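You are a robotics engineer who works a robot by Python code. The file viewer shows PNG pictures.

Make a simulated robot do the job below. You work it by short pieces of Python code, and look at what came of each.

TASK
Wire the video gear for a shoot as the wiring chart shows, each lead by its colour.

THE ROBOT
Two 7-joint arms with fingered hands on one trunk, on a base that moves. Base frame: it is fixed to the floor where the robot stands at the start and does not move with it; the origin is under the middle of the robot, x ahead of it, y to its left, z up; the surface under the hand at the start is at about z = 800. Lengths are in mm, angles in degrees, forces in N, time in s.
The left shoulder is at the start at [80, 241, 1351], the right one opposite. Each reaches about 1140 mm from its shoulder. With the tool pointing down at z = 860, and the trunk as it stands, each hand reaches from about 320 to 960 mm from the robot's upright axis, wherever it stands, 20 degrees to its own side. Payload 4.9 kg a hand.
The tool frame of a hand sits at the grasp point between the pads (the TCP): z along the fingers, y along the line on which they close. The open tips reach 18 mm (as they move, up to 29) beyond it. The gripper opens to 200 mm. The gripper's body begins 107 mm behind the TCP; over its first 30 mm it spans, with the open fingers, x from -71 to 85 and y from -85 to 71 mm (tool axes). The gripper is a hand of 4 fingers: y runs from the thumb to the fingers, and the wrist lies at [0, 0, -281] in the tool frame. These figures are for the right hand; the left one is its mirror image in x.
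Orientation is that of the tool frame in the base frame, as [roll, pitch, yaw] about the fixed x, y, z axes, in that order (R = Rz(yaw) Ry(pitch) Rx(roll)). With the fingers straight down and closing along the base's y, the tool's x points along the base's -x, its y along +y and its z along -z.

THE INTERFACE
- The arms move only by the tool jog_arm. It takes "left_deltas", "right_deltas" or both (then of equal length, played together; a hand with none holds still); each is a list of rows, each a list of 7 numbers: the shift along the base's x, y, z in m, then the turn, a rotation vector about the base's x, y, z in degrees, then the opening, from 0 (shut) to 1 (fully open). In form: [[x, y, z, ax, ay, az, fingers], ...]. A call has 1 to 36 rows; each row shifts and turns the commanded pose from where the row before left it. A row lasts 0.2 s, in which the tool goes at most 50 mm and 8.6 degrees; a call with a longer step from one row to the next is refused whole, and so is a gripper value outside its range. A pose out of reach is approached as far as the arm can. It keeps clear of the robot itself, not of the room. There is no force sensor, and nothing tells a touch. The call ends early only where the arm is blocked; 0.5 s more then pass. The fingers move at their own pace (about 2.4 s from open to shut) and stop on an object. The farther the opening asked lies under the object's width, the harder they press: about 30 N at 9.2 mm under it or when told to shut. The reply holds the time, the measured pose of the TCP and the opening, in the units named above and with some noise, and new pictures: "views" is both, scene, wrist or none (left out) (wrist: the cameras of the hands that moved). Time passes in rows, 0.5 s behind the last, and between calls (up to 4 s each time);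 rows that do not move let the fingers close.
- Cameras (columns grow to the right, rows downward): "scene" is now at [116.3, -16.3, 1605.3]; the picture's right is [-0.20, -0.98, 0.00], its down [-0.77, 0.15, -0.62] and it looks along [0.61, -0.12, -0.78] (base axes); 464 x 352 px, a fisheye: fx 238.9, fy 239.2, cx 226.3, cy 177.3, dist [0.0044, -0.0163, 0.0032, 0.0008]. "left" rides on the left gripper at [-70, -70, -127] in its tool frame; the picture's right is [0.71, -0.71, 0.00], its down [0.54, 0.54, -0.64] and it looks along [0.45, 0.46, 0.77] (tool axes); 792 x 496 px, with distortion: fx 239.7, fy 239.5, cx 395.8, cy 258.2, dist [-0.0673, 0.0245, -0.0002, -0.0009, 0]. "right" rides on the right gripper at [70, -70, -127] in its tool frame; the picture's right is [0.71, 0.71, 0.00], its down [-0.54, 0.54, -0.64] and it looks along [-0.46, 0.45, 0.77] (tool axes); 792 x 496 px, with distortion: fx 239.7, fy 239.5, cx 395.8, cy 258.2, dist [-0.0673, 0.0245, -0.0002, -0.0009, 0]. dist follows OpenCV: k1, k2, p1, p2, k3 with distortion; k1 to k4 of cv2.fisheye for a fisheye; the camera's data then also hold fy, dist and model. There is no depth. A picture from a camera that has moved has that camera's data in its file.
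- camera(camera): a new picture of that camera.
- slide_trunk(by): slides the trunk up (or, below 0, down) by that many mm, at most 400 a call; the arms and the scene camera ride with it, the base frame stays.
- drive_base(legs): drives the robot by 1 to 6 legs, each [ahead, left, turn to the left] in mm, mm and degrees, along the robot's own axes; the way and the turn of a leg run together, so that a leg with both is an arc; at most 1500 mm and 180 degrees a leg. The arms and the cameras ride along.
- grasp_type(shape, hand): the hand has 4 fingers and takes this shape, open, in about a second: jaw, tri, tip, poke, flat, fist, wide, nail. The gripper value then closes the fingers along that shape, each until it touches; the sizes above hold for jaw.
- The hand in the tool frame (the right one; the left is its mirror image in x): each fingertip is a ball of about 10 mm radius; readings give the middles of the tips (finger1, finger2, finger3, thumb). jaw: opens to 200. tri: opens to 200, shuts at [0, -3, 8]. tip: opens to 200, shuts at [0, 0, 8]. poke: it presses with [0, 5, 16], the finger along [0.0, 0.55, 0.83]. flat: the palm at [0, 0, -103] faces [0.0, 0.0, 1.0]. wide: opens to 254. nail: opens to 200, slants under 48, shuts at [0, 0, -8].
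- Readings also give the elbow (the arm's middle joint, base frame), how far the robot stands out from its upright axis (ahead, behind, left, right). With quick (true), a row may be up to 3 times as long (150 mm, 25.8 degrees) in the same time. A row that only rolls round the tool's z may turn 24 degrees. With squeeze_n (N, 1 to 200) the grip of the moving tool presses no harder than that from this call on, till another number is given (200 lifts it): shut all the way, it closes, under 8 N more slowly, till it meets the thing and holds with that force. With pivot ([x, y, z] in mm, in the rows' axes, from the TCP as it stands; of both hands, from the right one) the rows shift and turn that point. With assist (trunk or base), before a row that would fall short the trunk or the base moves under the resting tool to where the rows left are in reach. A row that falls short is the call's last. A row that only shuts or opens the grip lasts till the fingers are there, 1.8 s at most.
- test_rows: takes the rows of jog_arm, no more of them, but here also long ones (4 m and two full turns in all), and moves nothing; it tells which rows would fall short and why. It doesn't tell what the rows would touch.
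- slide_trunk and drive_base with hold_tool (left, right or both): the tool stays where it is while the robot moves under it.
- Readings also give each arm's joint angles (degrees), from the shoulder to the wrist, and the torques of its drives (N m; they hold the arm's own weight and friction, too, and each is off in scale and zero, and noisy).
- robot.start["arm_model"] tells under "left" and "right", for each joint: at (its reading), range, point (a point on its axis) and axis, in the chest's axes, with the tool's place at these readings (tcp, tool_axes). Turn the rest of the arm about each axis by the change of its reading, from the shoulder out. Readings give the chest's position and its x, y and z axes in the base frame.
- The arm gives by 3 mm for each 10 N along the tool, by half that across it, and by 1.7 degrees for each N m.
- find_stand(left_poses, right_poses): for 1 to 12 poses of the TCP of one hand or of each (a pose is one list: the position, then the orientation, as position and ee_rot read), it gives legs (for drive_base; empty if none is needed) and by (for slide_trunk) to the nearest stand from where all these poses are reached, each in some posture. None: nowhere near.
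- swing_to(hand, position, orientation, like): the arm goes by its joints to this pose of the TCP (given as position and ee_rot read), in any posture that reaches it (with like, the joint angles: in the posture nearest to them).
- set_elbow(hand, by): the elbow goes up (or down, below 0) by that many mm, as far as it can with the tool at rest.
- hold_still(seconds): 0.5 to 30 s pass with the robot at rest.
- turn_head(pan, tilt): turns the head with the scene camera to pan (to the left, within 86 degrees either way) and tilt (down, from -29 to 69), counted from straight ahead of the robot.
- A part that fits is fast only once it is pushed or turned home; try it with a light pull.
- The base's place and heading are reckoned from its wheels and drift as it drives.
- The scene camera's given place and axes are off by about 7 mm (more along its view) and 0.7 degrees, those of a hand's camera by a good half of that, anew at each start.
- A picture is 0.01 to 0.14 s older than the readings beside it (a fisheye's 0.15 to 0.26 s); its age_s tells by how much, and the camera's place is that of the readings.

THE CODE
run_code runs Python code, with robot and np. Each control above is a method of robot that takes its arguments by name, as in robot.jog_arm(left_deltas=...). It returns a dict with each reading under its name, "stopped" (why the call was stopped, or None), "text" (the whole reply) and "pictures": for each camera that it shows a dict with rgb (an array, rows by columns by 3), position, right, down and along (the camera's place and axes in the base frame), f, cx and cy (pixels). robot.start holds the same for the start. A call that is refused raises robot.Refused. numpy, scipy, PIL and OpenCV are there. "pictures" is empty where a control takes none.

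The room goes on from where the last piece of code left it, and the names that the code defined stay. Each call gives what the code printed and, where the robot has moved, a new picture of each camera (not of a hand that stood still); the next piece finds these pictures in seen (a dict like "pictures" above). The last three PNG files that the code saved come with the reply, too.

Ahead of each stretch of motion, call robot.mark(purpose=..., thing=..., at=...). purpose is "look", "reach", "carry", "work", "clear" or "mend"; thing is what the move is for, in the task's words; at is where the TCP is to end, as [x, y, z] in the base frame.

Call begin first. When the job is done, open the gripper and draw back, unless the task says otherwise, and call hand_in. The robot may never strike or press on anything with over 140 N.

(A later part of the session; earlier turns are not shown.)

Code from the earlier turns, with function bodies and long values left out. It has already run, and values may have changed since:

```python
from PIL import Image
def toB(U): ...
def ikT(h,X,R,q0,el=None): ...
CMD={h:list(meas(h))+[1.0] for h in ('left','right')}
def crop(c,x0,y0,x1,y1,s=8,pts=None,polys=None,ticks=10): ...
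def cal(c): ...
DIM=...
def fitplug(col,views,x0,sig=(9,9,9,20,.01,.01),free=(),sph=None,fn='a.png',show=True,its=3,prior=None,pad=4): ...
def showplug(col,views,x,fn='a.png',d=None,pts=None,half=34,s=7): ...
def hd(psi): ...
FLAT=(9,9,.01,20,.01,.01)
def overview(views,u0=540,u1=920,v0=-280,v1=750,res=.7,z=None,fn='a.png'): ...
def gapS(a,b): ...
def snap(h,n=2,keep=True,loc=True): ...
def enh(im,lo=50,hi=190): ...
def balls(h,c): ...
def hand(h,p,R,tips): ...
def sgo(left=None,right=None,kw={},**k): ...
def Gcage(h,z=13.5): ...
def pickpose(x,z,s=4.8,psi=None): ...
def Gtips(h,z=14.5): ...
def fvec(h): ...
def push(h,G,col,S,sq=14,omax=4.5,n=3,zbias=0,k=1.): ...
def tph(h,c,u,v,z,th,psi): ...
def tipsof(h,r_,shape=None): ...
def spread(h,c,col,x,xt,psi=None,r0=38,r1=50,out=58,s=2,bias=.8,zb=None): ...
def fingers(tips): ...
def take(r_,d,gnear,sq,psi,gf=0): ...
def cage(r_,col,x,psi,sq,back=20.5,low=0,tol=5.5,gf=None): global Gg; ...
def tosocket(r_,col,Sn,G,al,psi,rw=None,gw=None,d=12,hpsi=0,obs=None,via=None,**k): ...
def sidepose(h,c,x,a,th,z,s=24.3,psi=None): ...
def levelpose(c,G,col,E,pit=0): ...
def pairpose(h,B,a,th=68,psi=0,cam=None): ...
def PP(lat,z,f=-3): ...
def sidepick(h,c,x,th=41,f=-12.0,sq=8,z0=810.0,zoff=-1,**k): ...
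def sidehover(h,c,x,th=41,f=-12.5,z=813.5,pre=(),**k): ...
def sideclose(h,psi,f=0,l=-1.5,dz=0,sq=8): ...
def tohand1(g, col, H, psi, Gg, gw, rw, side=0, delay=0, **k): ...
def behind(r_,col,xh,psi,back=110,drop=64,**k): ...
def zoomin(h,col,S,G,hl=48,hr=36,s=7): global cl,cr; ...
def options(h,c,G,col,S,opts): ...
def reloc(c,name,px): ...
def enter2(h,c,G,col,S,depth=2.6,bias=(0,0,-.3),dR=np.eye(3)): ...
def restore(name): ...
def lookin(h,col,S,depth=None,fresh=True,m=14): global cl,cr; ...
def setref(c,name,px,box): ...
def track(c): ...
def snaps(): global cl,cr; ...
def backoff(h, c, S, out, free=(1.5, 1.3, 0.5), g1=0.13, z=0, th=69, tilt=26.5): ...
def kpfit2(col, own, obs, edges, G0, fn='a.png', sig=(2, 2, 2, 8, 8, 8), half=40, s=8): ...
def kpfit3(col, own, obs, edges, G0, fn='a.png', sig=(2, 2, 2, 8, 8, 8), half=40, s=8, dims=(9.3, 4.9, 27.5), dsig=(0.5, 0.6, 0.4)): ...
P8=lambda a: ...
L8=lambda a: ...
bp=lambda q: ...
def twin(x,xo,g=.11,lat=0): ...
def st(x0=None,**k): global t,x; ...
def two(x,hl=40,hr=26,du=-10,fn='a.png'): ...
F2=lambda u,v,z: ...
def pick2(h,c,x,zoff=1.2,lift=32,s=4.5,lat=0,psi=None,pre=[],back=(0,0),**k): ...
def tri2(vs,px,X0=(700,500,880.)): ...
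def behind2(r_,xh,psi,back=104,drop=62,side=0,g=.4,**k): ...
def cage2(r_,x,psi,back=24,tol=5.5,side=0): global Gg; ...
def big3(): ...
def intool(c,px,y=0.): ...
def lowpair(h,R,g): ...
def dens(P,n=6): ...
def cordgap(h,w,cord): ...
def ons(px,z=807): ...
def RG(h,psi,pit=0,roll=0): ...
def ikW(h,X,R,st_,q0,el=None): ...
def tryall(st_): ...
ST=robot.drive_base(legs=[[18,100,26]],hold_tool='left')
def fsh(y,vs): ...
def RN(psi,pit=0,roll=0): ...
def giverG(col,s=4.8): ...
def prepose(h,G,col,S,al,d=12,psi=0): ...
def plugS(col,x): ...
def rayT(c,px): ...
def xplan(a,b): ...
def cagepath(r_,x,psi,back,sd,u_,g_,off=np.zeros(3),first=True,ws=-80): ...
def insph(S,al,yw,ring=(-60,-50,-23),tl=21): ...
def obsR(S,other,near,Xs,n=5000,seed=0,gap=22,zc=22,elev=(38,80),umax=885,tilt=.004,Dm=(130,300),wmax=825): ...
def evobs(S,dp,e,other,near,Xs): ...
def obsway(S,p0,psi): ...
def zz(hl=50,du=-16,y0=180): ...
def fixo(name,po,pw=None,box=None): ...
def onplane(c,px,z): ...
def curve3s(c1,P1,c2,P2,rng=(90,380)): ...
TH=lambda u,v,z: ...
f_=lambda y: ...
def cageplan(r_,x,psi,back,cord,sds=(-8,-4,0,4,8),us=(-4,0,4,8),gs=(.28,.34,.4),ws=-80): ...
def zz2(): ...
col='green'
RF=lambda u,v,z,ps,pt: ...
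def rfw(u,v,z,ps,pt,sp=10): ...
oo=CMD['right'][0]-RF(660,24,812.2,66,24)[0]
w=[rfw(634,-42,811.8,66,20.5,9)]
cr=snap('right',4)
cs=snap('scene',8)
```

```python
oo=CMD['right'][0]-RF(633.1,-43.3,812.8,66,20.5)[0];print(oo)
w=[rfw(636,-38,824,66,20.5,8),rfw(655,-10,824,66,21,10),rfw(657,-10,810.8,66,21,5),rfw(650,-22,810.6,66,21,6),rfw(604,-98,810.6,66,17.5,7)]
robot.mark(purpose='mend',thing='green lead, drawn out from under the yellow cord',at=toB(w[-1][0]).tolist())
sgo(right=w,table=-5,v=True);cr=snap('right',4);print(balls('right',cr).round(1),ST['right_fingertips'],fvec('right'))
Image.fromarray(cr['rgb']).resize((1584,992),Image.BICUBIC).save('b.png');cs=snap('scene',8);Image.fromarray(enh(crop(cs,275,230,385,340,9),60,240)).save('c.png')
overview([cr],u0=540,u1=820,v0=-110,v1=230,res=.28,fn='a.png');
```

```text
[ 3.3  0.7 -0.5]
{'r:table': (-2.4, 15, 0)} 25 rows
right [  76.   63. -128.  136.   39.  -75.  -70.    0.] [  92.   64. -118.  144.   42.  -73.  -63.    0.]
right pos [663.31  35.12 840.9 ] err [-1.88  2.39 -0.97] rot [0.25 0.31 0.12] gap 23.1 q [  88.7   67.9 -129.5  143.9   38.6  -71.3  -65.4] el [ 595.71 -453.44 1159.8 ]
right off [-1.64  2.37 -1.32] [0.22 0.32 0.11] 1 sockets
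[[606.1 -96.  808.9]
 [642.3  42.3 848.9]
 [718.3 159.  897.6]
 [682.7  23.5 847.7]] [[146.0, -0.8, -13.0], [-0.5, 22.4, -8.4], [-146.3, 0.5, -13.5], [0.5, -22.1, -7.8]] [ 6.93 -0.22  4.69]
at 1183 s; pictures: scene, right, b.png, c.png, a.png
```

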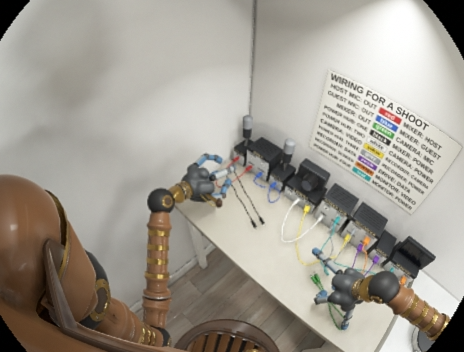

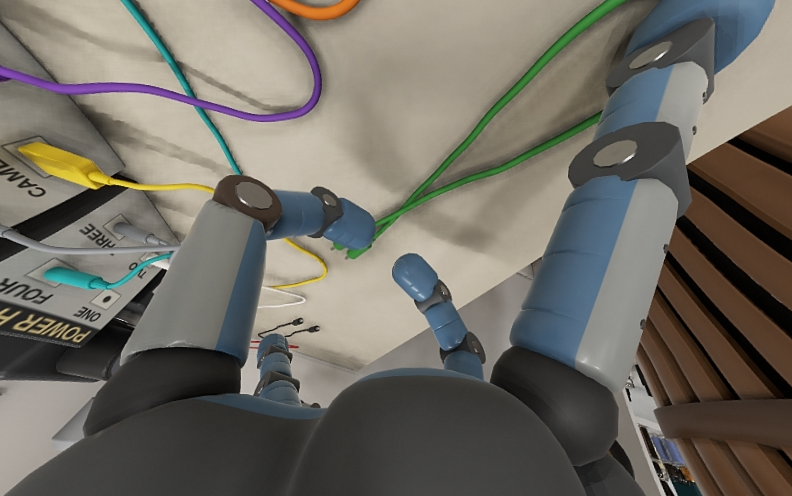

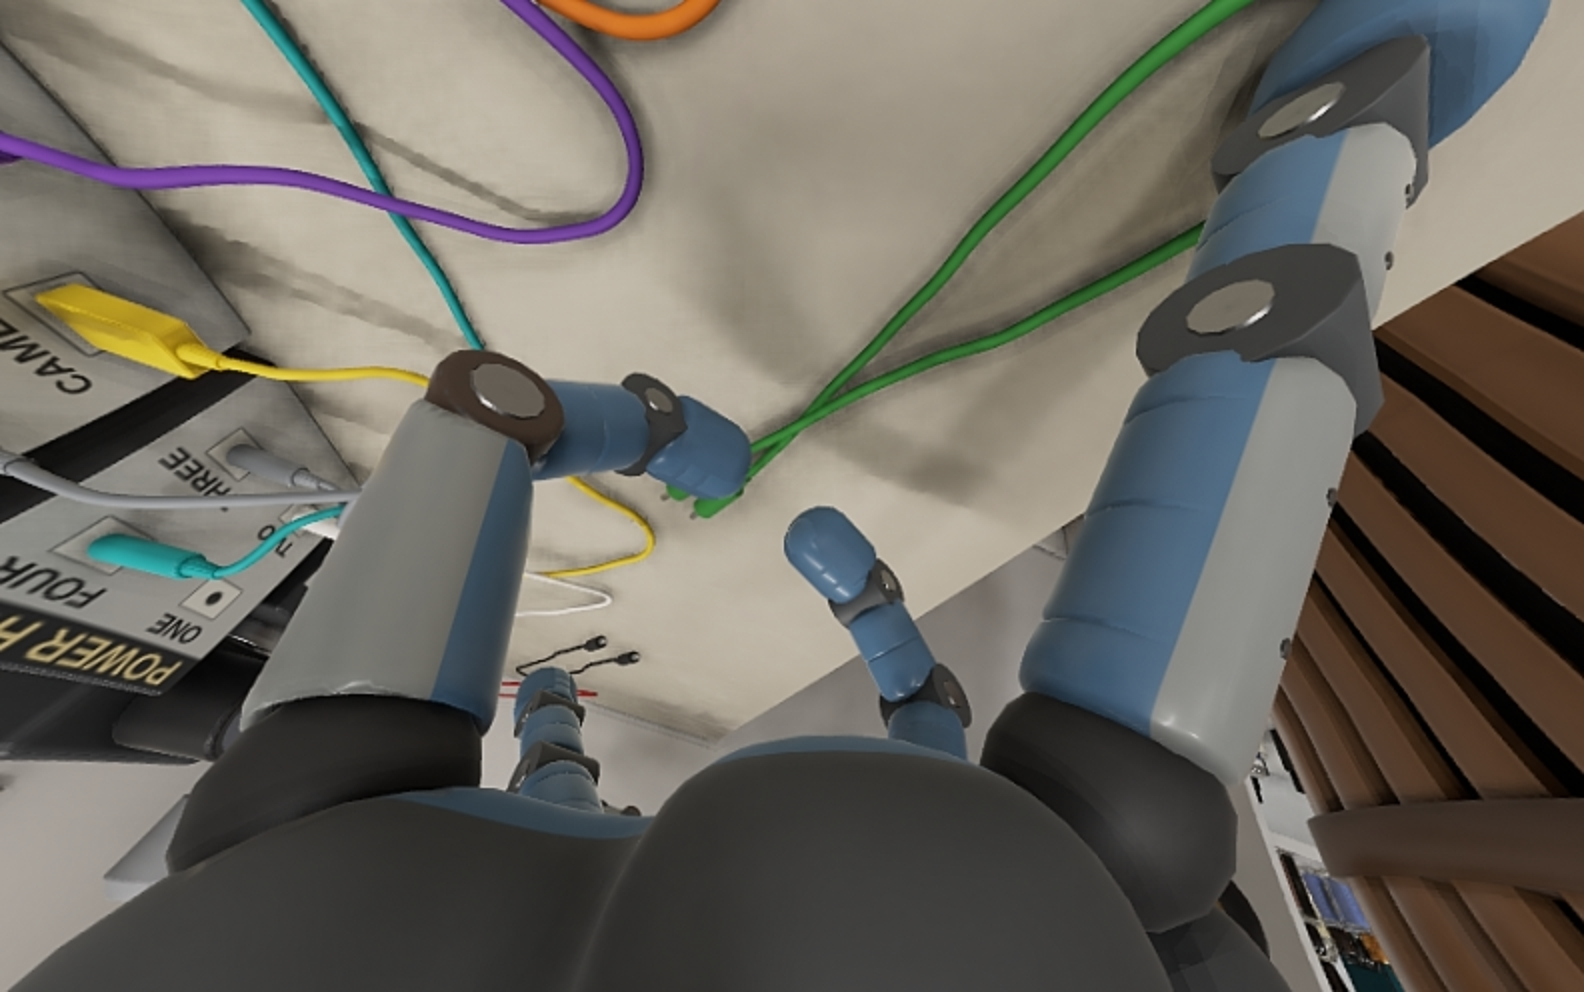

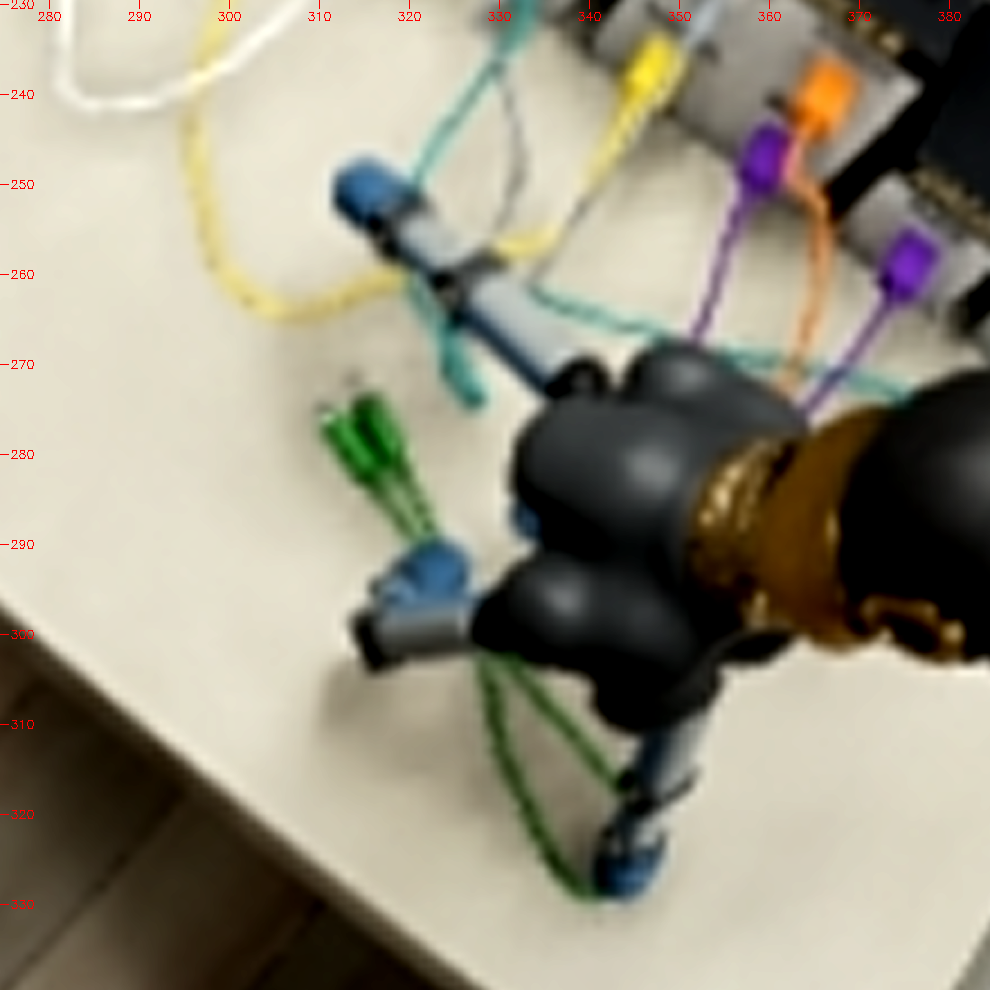

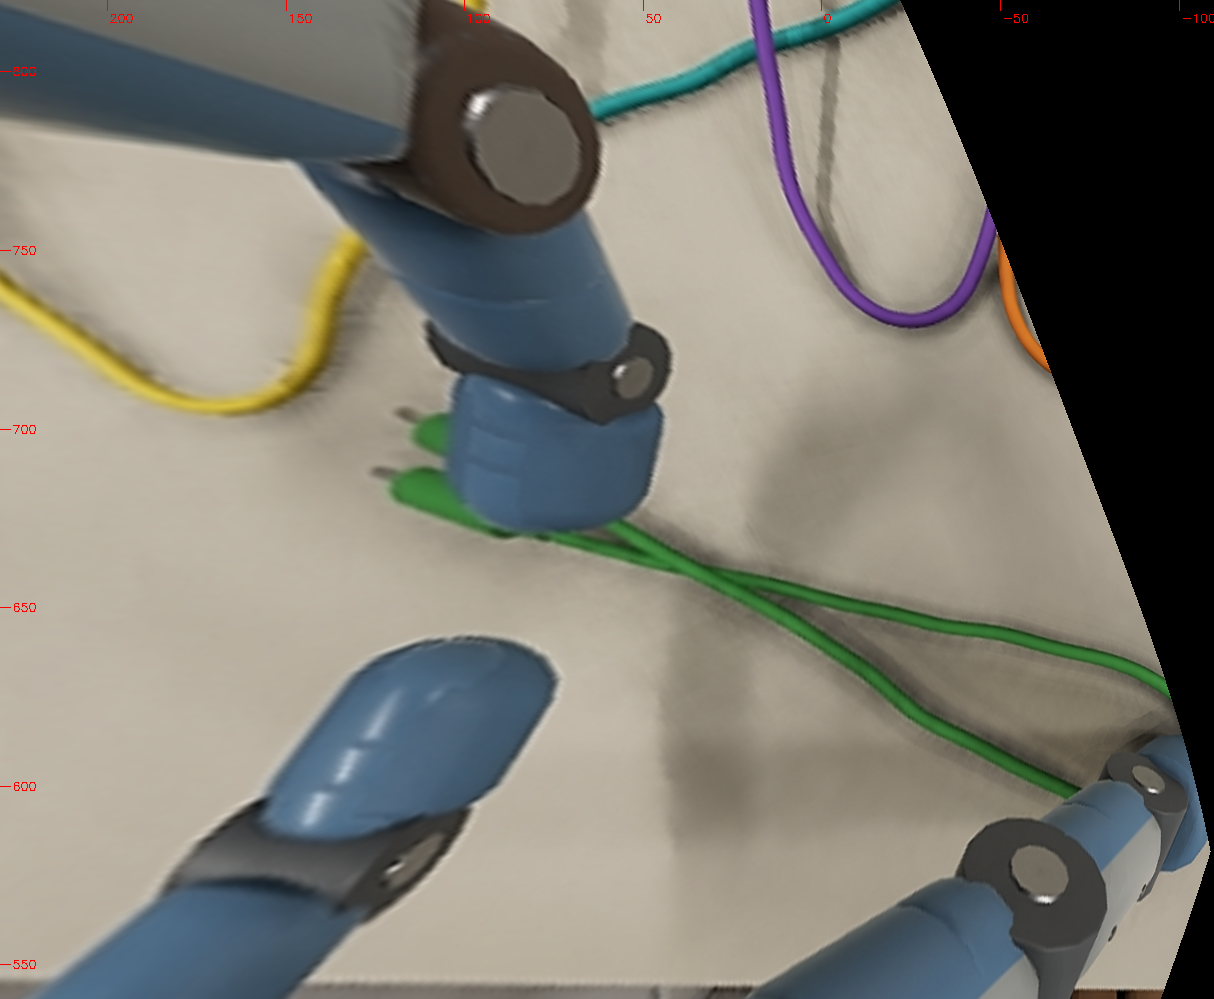

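```python
p0,R0,_=CMD['right']
Rn=RN(70,6,5);tt=tipsof('right',55.5)[3];TH=lambda u,v,z:np.array([u,v,z])-Rn@tt
a=np.array([697,124,812.8]);o_=np.array([1.8,-1.5,1.])
A_=hand('right',TH(*a),Rn,tipsof('right',55.5));print(A_[[0,18,36,54],:3].round().tolist(),TH(*a))
robot.mark(purpose='reach',thing='front green plug, to slide it aside',at=toB(TH(*a)).tolist())
sgo(right=[(p0+[1,3,18],R0,.12,9,4),(TH(*(a+[-4,-40,50]))+o_,RN(68,11,3),.3,18,6),(TH(*(a+[0,0,34]))+o_,Rn,.46,14,6)],v=True);cr=snap('right',6);print(balls('right',cr).round(1))
Image.fromarray(cr['rgb']).resize((1584,992),Image.BICUBIC).save('b.png');overview([cr],u0=560,u1=800,v0=-30,v1=230,res=.22,fn='a.png');
```

```text
[[596.0, 4.0, 822.0], [593.0, 161.0, 822.0], [695.0, 275.0, 852.0], [697.0, 124.0, 813.0]] [645.24 141.41 825.54]
{'r:table': (3.6, 0, 0)} 11 rows
right [  59.   67. -128.  135.   40.  -83.  -65.    0.] [  88.   68. -115.  145.   57.  -72.  -54.    0.]
right pos [647.51 139.99 859.4 ] err [ 0.47  0.08 -1.14] rot [ 0.22  0.02 -0.19] gap 93.2 q [  62.7   60.3 -112.8  135.9   54.6  -89.1  -57.8] el [ 710.88 -307.83 1114.4 ]
right off [-0.63  0.51 -1.13] [ 0.23 -0.02 -0.19] 1 sockets
[[598.    5.4 856. ]
 [592.9 160.7 855.8]
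 [696.8 275.3 888.7]
 [699.  121.5 846.8]]
at 1186 s; pictures: scene, right, b.png, a.png
```

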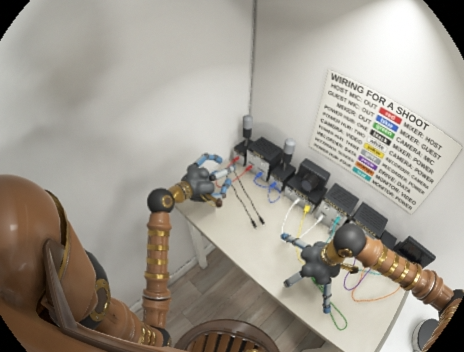

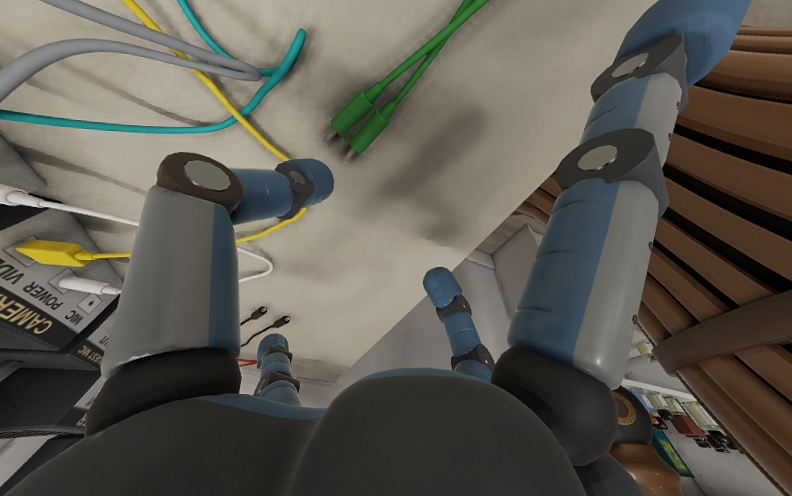

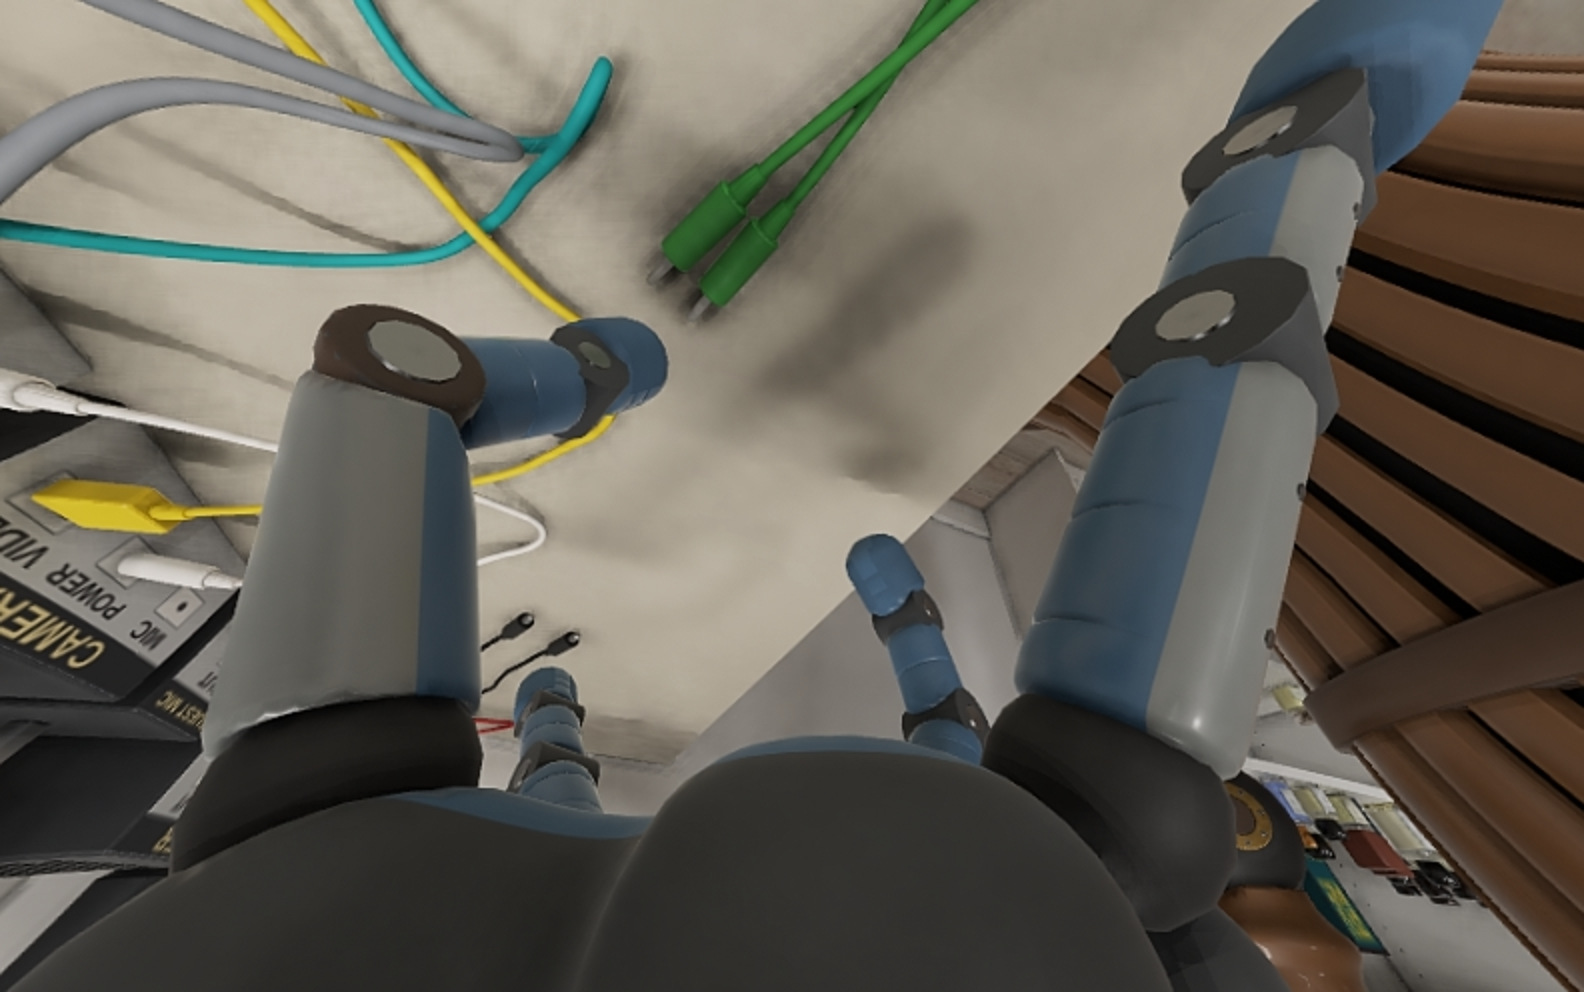

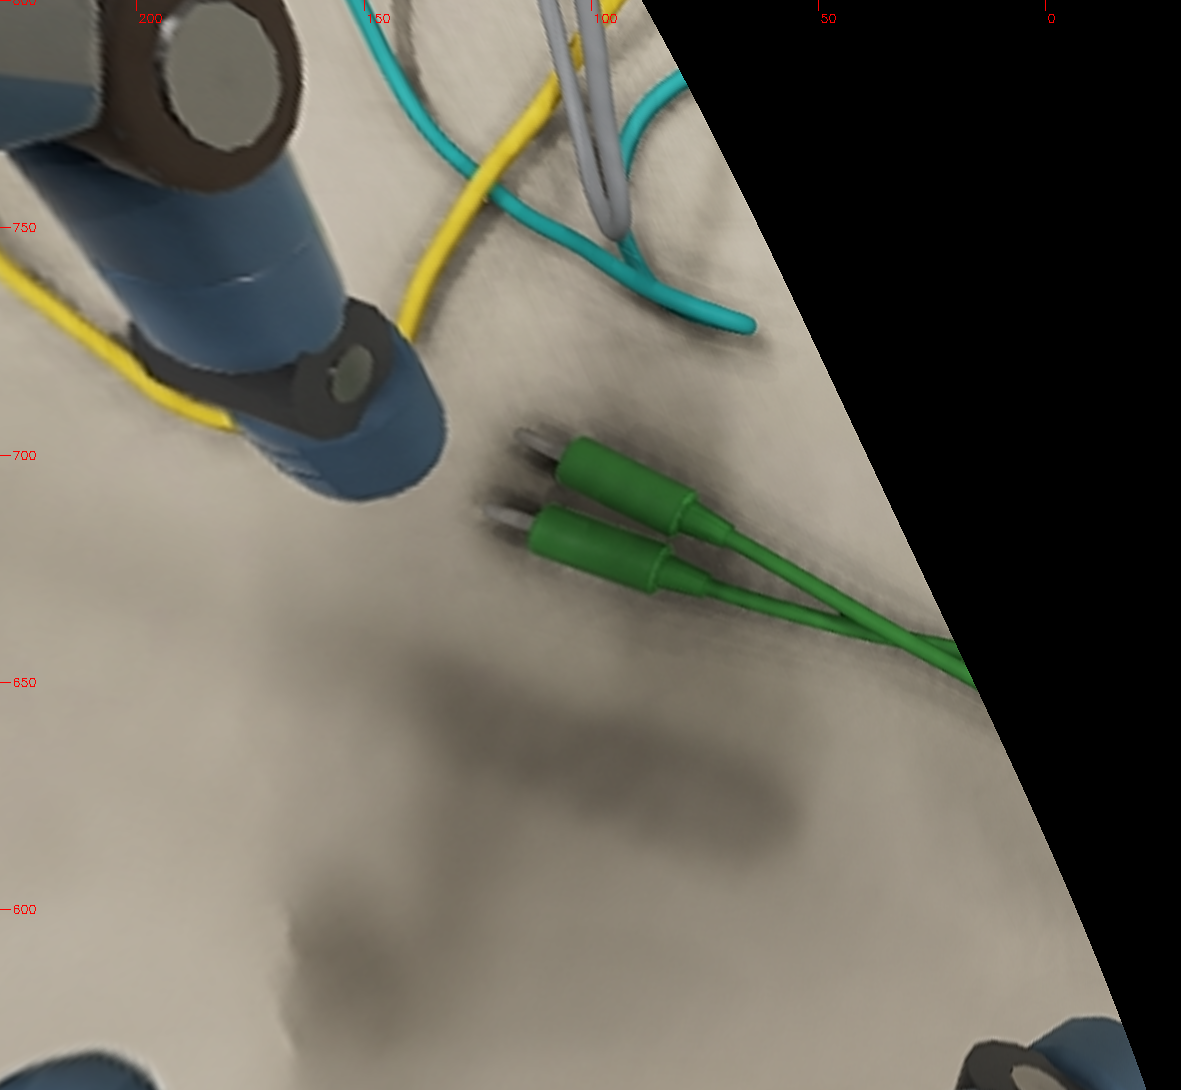

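```python
xa=fitplug(col,[cr],[680,99,807.2,72,0,0],sig=FLAT,show=False,pad=2);xb=fitplug(col,[cr],[693,92,807.2,64,0,0],sig=FLAT,show=False,pad=2);print(xa,xb,DIM['mini'])
Image.fromarray(np.hstack([showplug(col,[cr],xa,None),showplug(col,[cr],xb,None)])).save('b.png')
def pdist(pl,b):
    # pl=(x,y,th); b ball centre xy at 5.5 above the axis: gap and normal (on the plug, pointing into the plug), contact point
    c_,s_=np.cos(pl[2]),np.sin(pl[2]);R_=np.array([[c_,-s_],[s_,c_]]);l=R_.T@(b-pl[:2]);rho=np.hypot(l[1],5.5);best=None
    for x0,x1,rr in ((-14,14,5.5),(14,27,1.75),(-25,-14,3.3)):
        dx=l[0]-np.clip(l[0],x0,x1);dr=max(rho-rr,0);d=np.hypot(dx,dr)-10
        if best is None or d<best[0]:
            n=-np.array([dx,dr*l[1]/rho]);best=(d,R_@n/(np.linalg.norm(n)+1e-9),R_@np.array([np.clip(l[0],x0,x1),rr*l[1]/rho]))
    return best
def pushsim(pls,path,mu=1.,c=9.,back=3.):
    pls=[p.copy() for p in pls];out=[]
    pts=[path[0]]
    for a_,b_ in zip(path[:-1],path[1:]): n=int(np.linalg.norm(b_-a_)/.2)+1;pts+=[a_+(b_-a_)*(i+1)/n for i in range(n)]
    for k,b in enumerate(pts):
        v=b-pts[max(k-1,0)]
        for pl in pls:
            for it in range(3):
                d,n,r_=pdist(pl,b)
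                if d>=0: break
                ax=np.array([np.cos(pl[2]),np.sin(pl[2])]);r_=r_+back*ax;J=np.array([-r_[1],r_[0]]);M=np.eye(2)+np.outer(J,J)/c**2;t_=np.array([-n[1],n[0]])
                want=-d*n+(t_*(t_@v) if it==0 else 0);F=np.linalg.solve(M,want)
                if abs(F@t_)>mu*(F@n): F=n+mu*np.sign(F@t_)*t_;F*=-d/max(n@M@F,.2)
                cf=pl[:2]-back*ax+F;pl[2]+=J@F/c**2;pl[:2]=cf+back*np.array([np.cos(pl[2]),np.sin(pl[2])])
        if k%20==0 or k==len(pts)-1: out.append((b.copy(),[p.copy() for p in pls]))
    return out
P0=[np.array([x_[0],x_[1],np.radians(x_[3])]) for x_ in (xa,xb)]
a0=(xa[:2]+21*hd(xa[3])[:2]+xb[:2]+28*hd(xb[3])[:2])/2;print(a0)
def pth(*L):
    P=[a0]
    for d_,an in L: P.append(P[-1]+d_*hd(an)[:2])
    return P
for L in (((12,190),(14,240),(45,195)),((10,200),(50,215)),((60,205),),((60,220),),((8,190),(20,235),(45,180))):
    for mu in (.4,1.):
        o=pushsim(P0,pth(*L),mu)[-1];print(L,mu,o[0].round(),[np.r_[p[:2],np.degrees(p[2])].round().tolist() for p in o[1]])
```

```text
[679.34  96.44 807.2   70.7   -0.     0.  ] [692.7   90.58 807.2   63.69  -0.     0.  ] {'L': 28, 'W': 11, 'H': 11, 'tl': 14, 'tw': 3.5, 'th': 3.5, 'box': 0}
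[695.7  115.97]
((12, 190), (14, 240), (45, 195)) 0.4 [633.  90.] [[664.0, 80.0, 183.0], [693.0, 90.0, 60.0]]
((12, 190), (14, 240), (45, 195)) 1.0 [633.  90.] [[667.0, 77.0, 171.0], [693.0, 90.0, 60.0]]
((10, 200), (50, 215)) 0.4 [645.  84.] [[665.0, 76.0, 200.0], [693.0, 90.0, 60.0]]
((10, 200), (50, 215)) 1.0 [645.  84.] [[664.0, 74.0, 196.0], [693.0, 90.0, 60.0]]
((60, 205),) 0.4 [641.  91.] [[665.0, 79.0, 179.0], [693.0, 90.0, 60.0]]
((60, 205),) 1.0 [641.  91.] [[664.0, 80.0, 182.0], [693.0, 90.0, 60.0]]
((60, 220),) 0.4 [650.  77.] [[660.0, 66.0, 200.0], [693.0, 89.0, 58.0]]
((60, 220),) 1.0 [650.  77.] [[661.0, 65.0, 192.0], [688.0, 79.0, 92.0]]
((8, 190), (20, 235), (45, 180)) 0.4 [631.  98.] [[664.0, 81.0, 168.0], [693.0, 90.0, 60.0]]
((8, 190), (20, 235), (45, 180)) 1.0 [631.  98.] [[667.0, 75.0, 151.0], [693.0, 90.0, 60.0]]
at 1186 s; pictures: b.png
```

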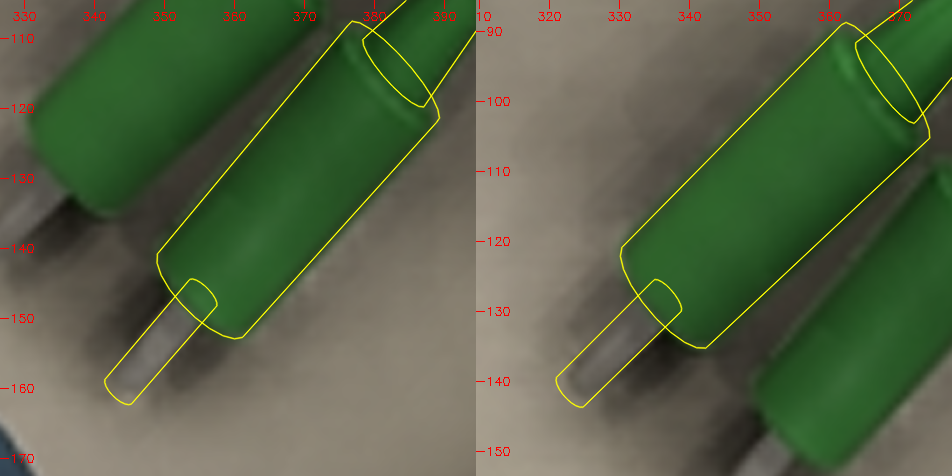

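```python
oo=CMD['right'][0]-TH(*balls('right',cr)[3]);print(oo)
P_=pth((11,190),(16,235),(30,205));print(np.round(P_))
for mu in (.4,1.): o=pushsim(P0,P_,mu)[-1];print([np.r_[p[:2],np.degrees(p[2])].round().tolist() for p in o[1]])
st0=a0+4*hd(75)[:2]
w=[(TH(*st0,820)+oo,Rn,.46,12),(TH(*(a0+1*hd(75)[:2]),812.6)+oo,Rn,.46,4)]+[(TH(*q_,812.5)+oo,Rn,.46,5.5) for q_ in P_[1:]]
robot.mark(purpose='work',thing='front green plug, slid aside',at=toB(w[-1][0]).tolist())
sgo(right=w,table=-4);cr=snap('right',4);print(balls('right',cr).round(1))
Image.fromarray(cr['rgb']).resize((1584,992),Image.BICUBIC).save('b.png');overview([cr],u0=560,u1=800,v0=-30,v1=230,res=.22,fn='a.png');
```

```text
[-0.21  1.03  1.  ]
[[696. 116.]
 [685. 114.]
 [676. 101.]
 [648.  88.]]
[[663.0, 77.0, 192.0], [693.0, 90.0, 60.0]]
[[666.0, 74.0, 181.0], [693.0, 90.0, 60.0]]
{'r:table': (1.9, 16, 54)} 17 rows
right pos [595.73 107.14 825.6 ] err [-0.8   0.42 -0.64] rot [ 0.22  0.02 -0.19] gap 93.6 q [  68.6   59.5 -124.4  139.9   46.   -86.3  -55.6] el [ 681.21 -335.95 1102.7 ]
right off [-1.48  0.37 -0.51] [ 0.26 -0.01 -0.24] 1 sockets
[[546.5 -27.9 822.2]
 [541.5 127.4 822.1]
 [645.5 241.9 855. ]
 [647.6  88.1 813.1]]
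at 1190 s; pictures: scene, right, b.png, a.png
```

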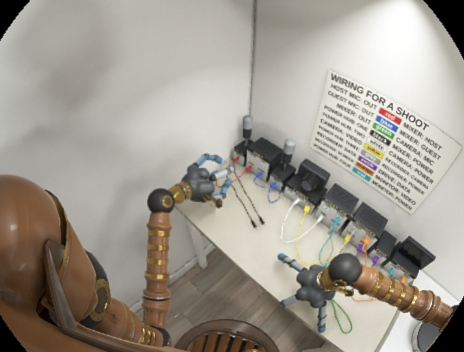

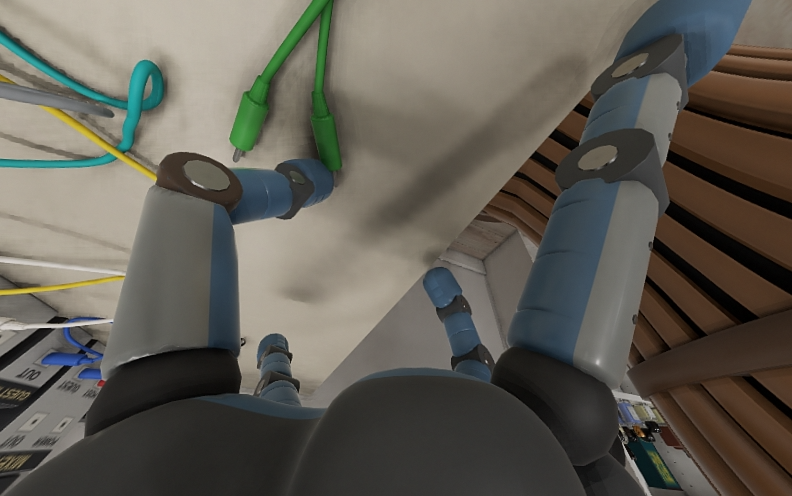

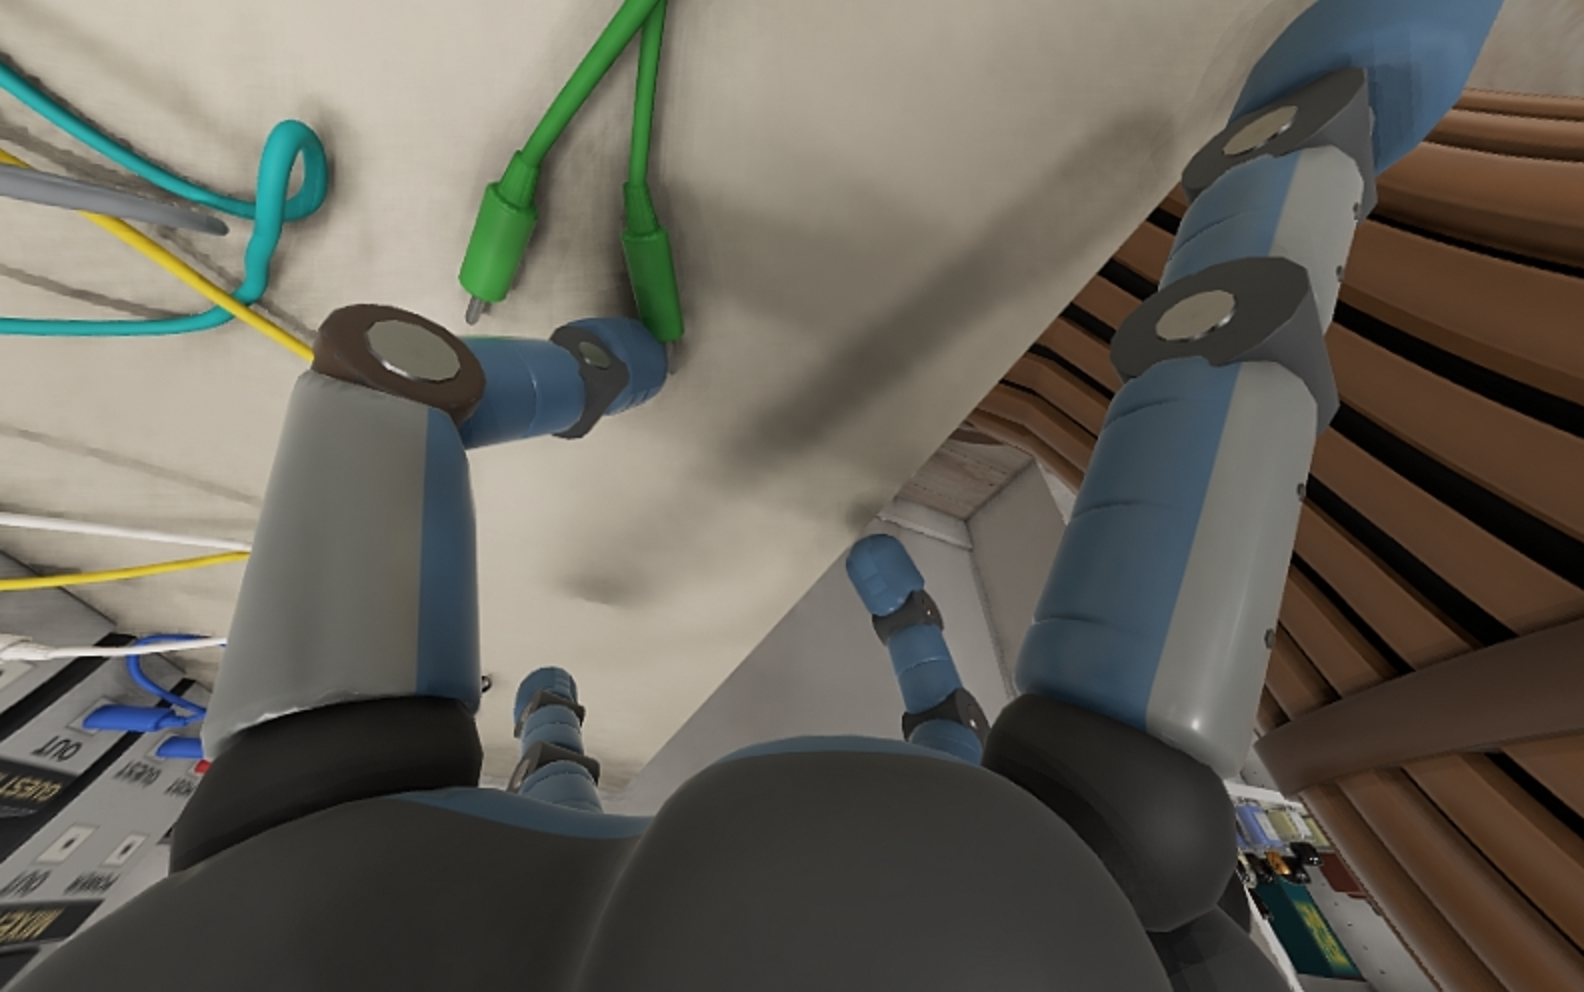

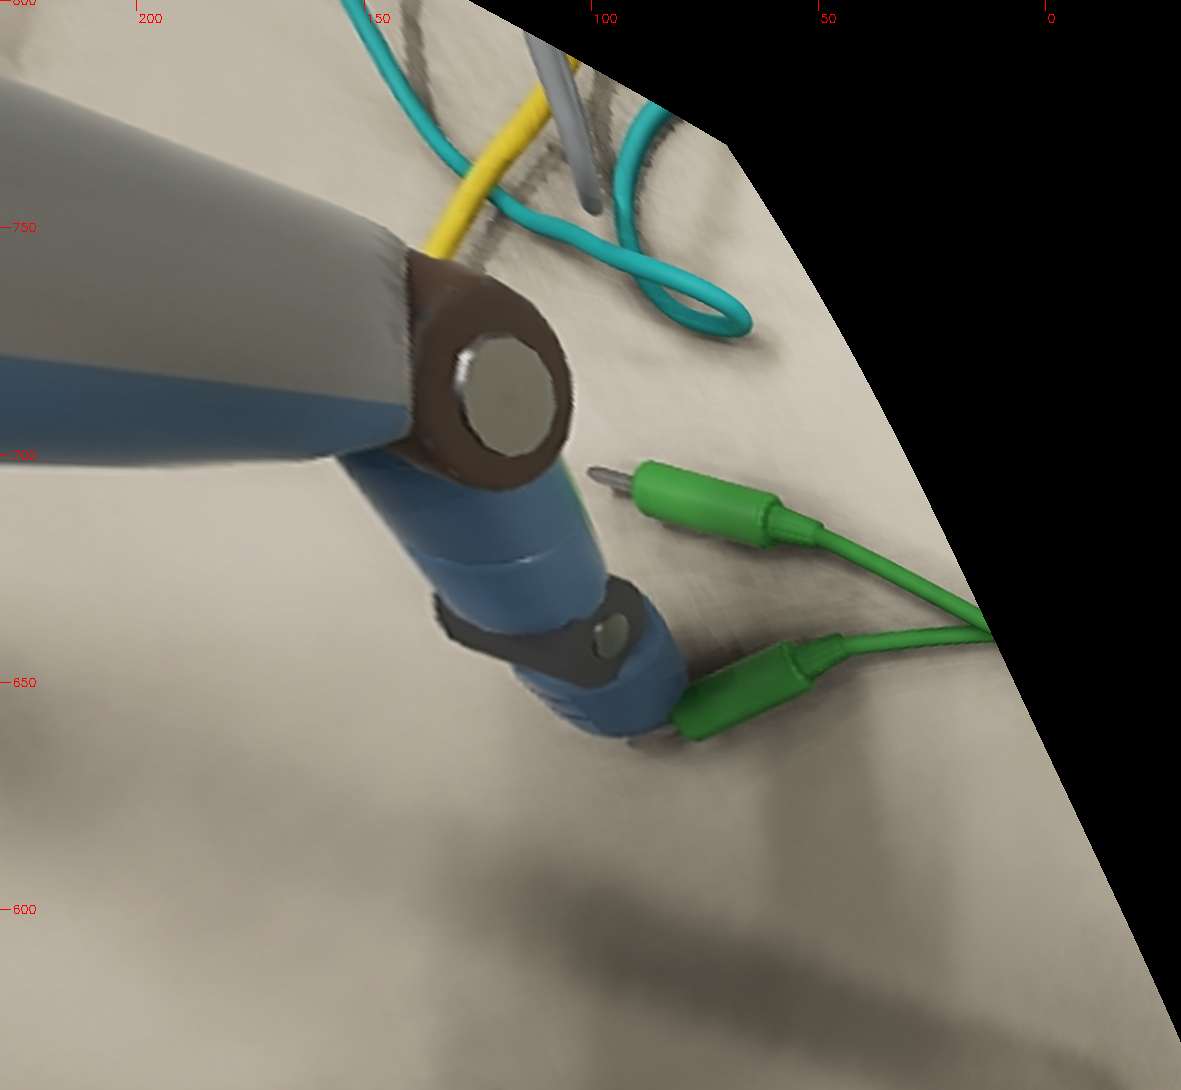

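```python
xa=fitplug(col,[cr],[648,67,807.2,115,0,0],sig=FLAT,show=False);xb=fitplug(col,[cr],[689,75,807.2,72,0,0],sig=FLAT,show=False);print(xa,xb)
Image.fromarray(np.hstack([showplug(col,[cr],xa,None),showplug(col,[cr],xb,None)])).save('b.png')
TEAL=dens(np.array([[752,118,806],[745,100,812],[738,80,822],[728,66,815],[727,75,805],[738,90,804],[760,93,804]],float));TEAL=np.c_[TEAL,np.full(len(TEAL),2.)]
for ps in (66,72,78):
  for r_ in (19,21):
    pk,Rk=pickpose(xb,801.7,6.,ps);A_=hand('right',pk,Rk,tipsof('right',r_));print(ps,r_,gapS(A_,plugS(col,xa)),gapS(A_,TEAL),A_[[0,18,36,54],:3].round().tolist(),ikT('right',pk,Rk,ST['right_joint angles'])[:2])
```

```text
[647.71  65.13 807.2  115.18  -0.     0.  ] [687.84  72.09 807.2   74.54  -0.     0.  ]
66 19 (np.float64(5.6), 23, 10) (np.float64(-9.8), 58, 18) [[631.0, -53.0, 813.0], [673.0, 87.0, 810.0], [749.0, 212.0, 813.0], [707.0, 72.0, 810.0]] (array([  66.71,   61.3 , -118.47,  128.85,   50.56,  -88.66,  -60.71]), np.float64(1.4077798013892859e-05))
66 21 (np.float64(4.7), 23, 10) (np.float64(-10.5), 58, 18) [[631.0, -53.0, 813.0], [671.0, 88.0, 810.0], [749.0, 212.0, 813.0], [709.0, 71.0, 810.0]] (array([  66.71,   61.3 , -118.47,  128.85,   50.56,  -88.66,  -60.71]), np.float64(1.4077798013892859e-05))
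72 19 (np.float64(2.7), 23, 10) (np.float64(-11.7), 59, 17) [[645.0, -58.0, 813.0], [672.0, 86.0, 810.0], [735.0, 218.0, 813.0], [708.0, 74.0, 810.0]] (array([  66.69,   61.34, -118.48,  128.85,   50.58,  -88.62,  -66.67]), np.float64(1.2491847734690232e-05))
72 21 (np.float64(1.6), 23, 10) (np.float64(-12.2), 58, 18) [[645.0, -58.0, 813.0], [670.0, 86.0, 810.0], [735.0, 218.0, 813.0], [710.0, 73.0, 810.0]] (array([  66.69,   61.34, -118.48,  128.85,   50.58,  -88.62,  -66.67]), np.float64(1.2491847734690232e-05))
78 19 (np.float64(-0.0), 23, 6) (np.float64(-13.5), 59, 16) [[660.0, -62.0, 813.0], [671.0, 84.0, 810.0], [720.0, 221.0, 813.0], [709.0, 76.0, 810.0]] (array([  66.02,   62.42, -118.87,  128.85,   51.08,  -87.6 ,  -71.84]), np.float64(1.9420584148455387e-05))
78 21 (np.float64(-0.6), 23, 9) (np.float64(-11.3), 59, 16) [[660.0, -62.0, 813.0], [669.0, 84.0, 810.0], [720.0, 221.0, 813.0], [710.0, 75.0, 810.0]] (array([  66.02,   62.42, -118.87,  128.85,   51.08,  -87.6 ,  -71.84]), np.float64(1.9420584148455387e-05))
at 1190 s; pictures: b.png
```

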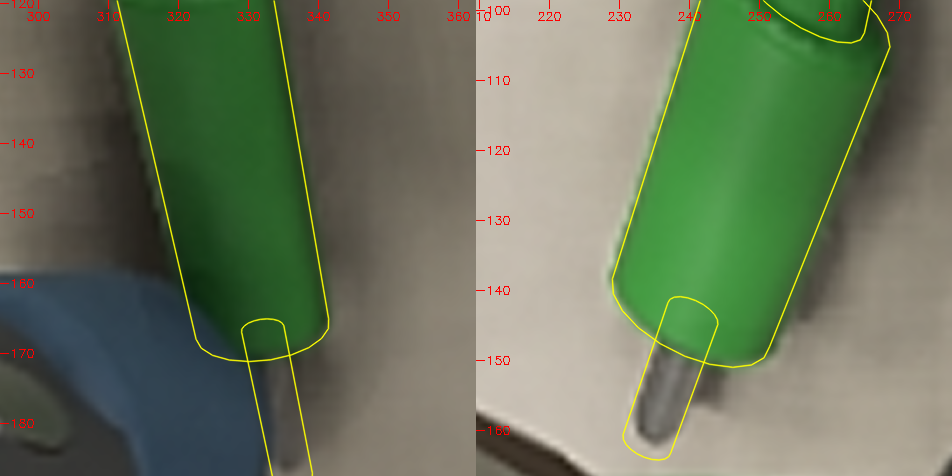

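```python
b0=balls('right',cr)[3];oo=CMD['right'][0]-TH(*b0);print(oo)
b1=b0+24*hd(212);b1[2]=812.6
w=[(TH(*b1)+oo,Rn,.46,5.5)]
robot.mark(purpose='work',thing='front green plug, slid aside',at=toB(w[-1][0]).tolist())
sgo(right=w,table=-4,v=True);cr=snap('right',4);print(balls('right',cr).round(1))
Image.fromarray(cr['rgb']).resize((1584,992),Image.BICUBIC).save('b.png');overview([cr],u0=560,u1=800,v0=-50,v1=210,res=.22,fn='a.png');
```

```text
[0.66 1.21 0.41]
{'r:table': (1.4, 4, 54)} 5 rows
right [  69.   59. -127.  140.   44.  -87.  -56.    0.] [  70.   59. -125.  142.   46.  -87.  -55.    0.]
right pos [574.83  96.5  826.3 ] err [-1.35  2.5   0.55] rot [ 0.19 -0.07 -0.2 ] gap 93.6 q [  70.3   59.5 -127.6  142.6   43.5  -86.8  -54. ] el [ 672.25 -347.84 1099.8 ]
right off [-1.52  1.7   0.56] [ 0.27 -0.09 -0.22] 2 sockets
[[526.2 -39.3 822.7]
 [521.1 116.  822.6]
 [625.  230.5 855.7]
 [627.3  76.7 813.7]]
at 1192 s; pictures: scene, right, b.png, a.png
```

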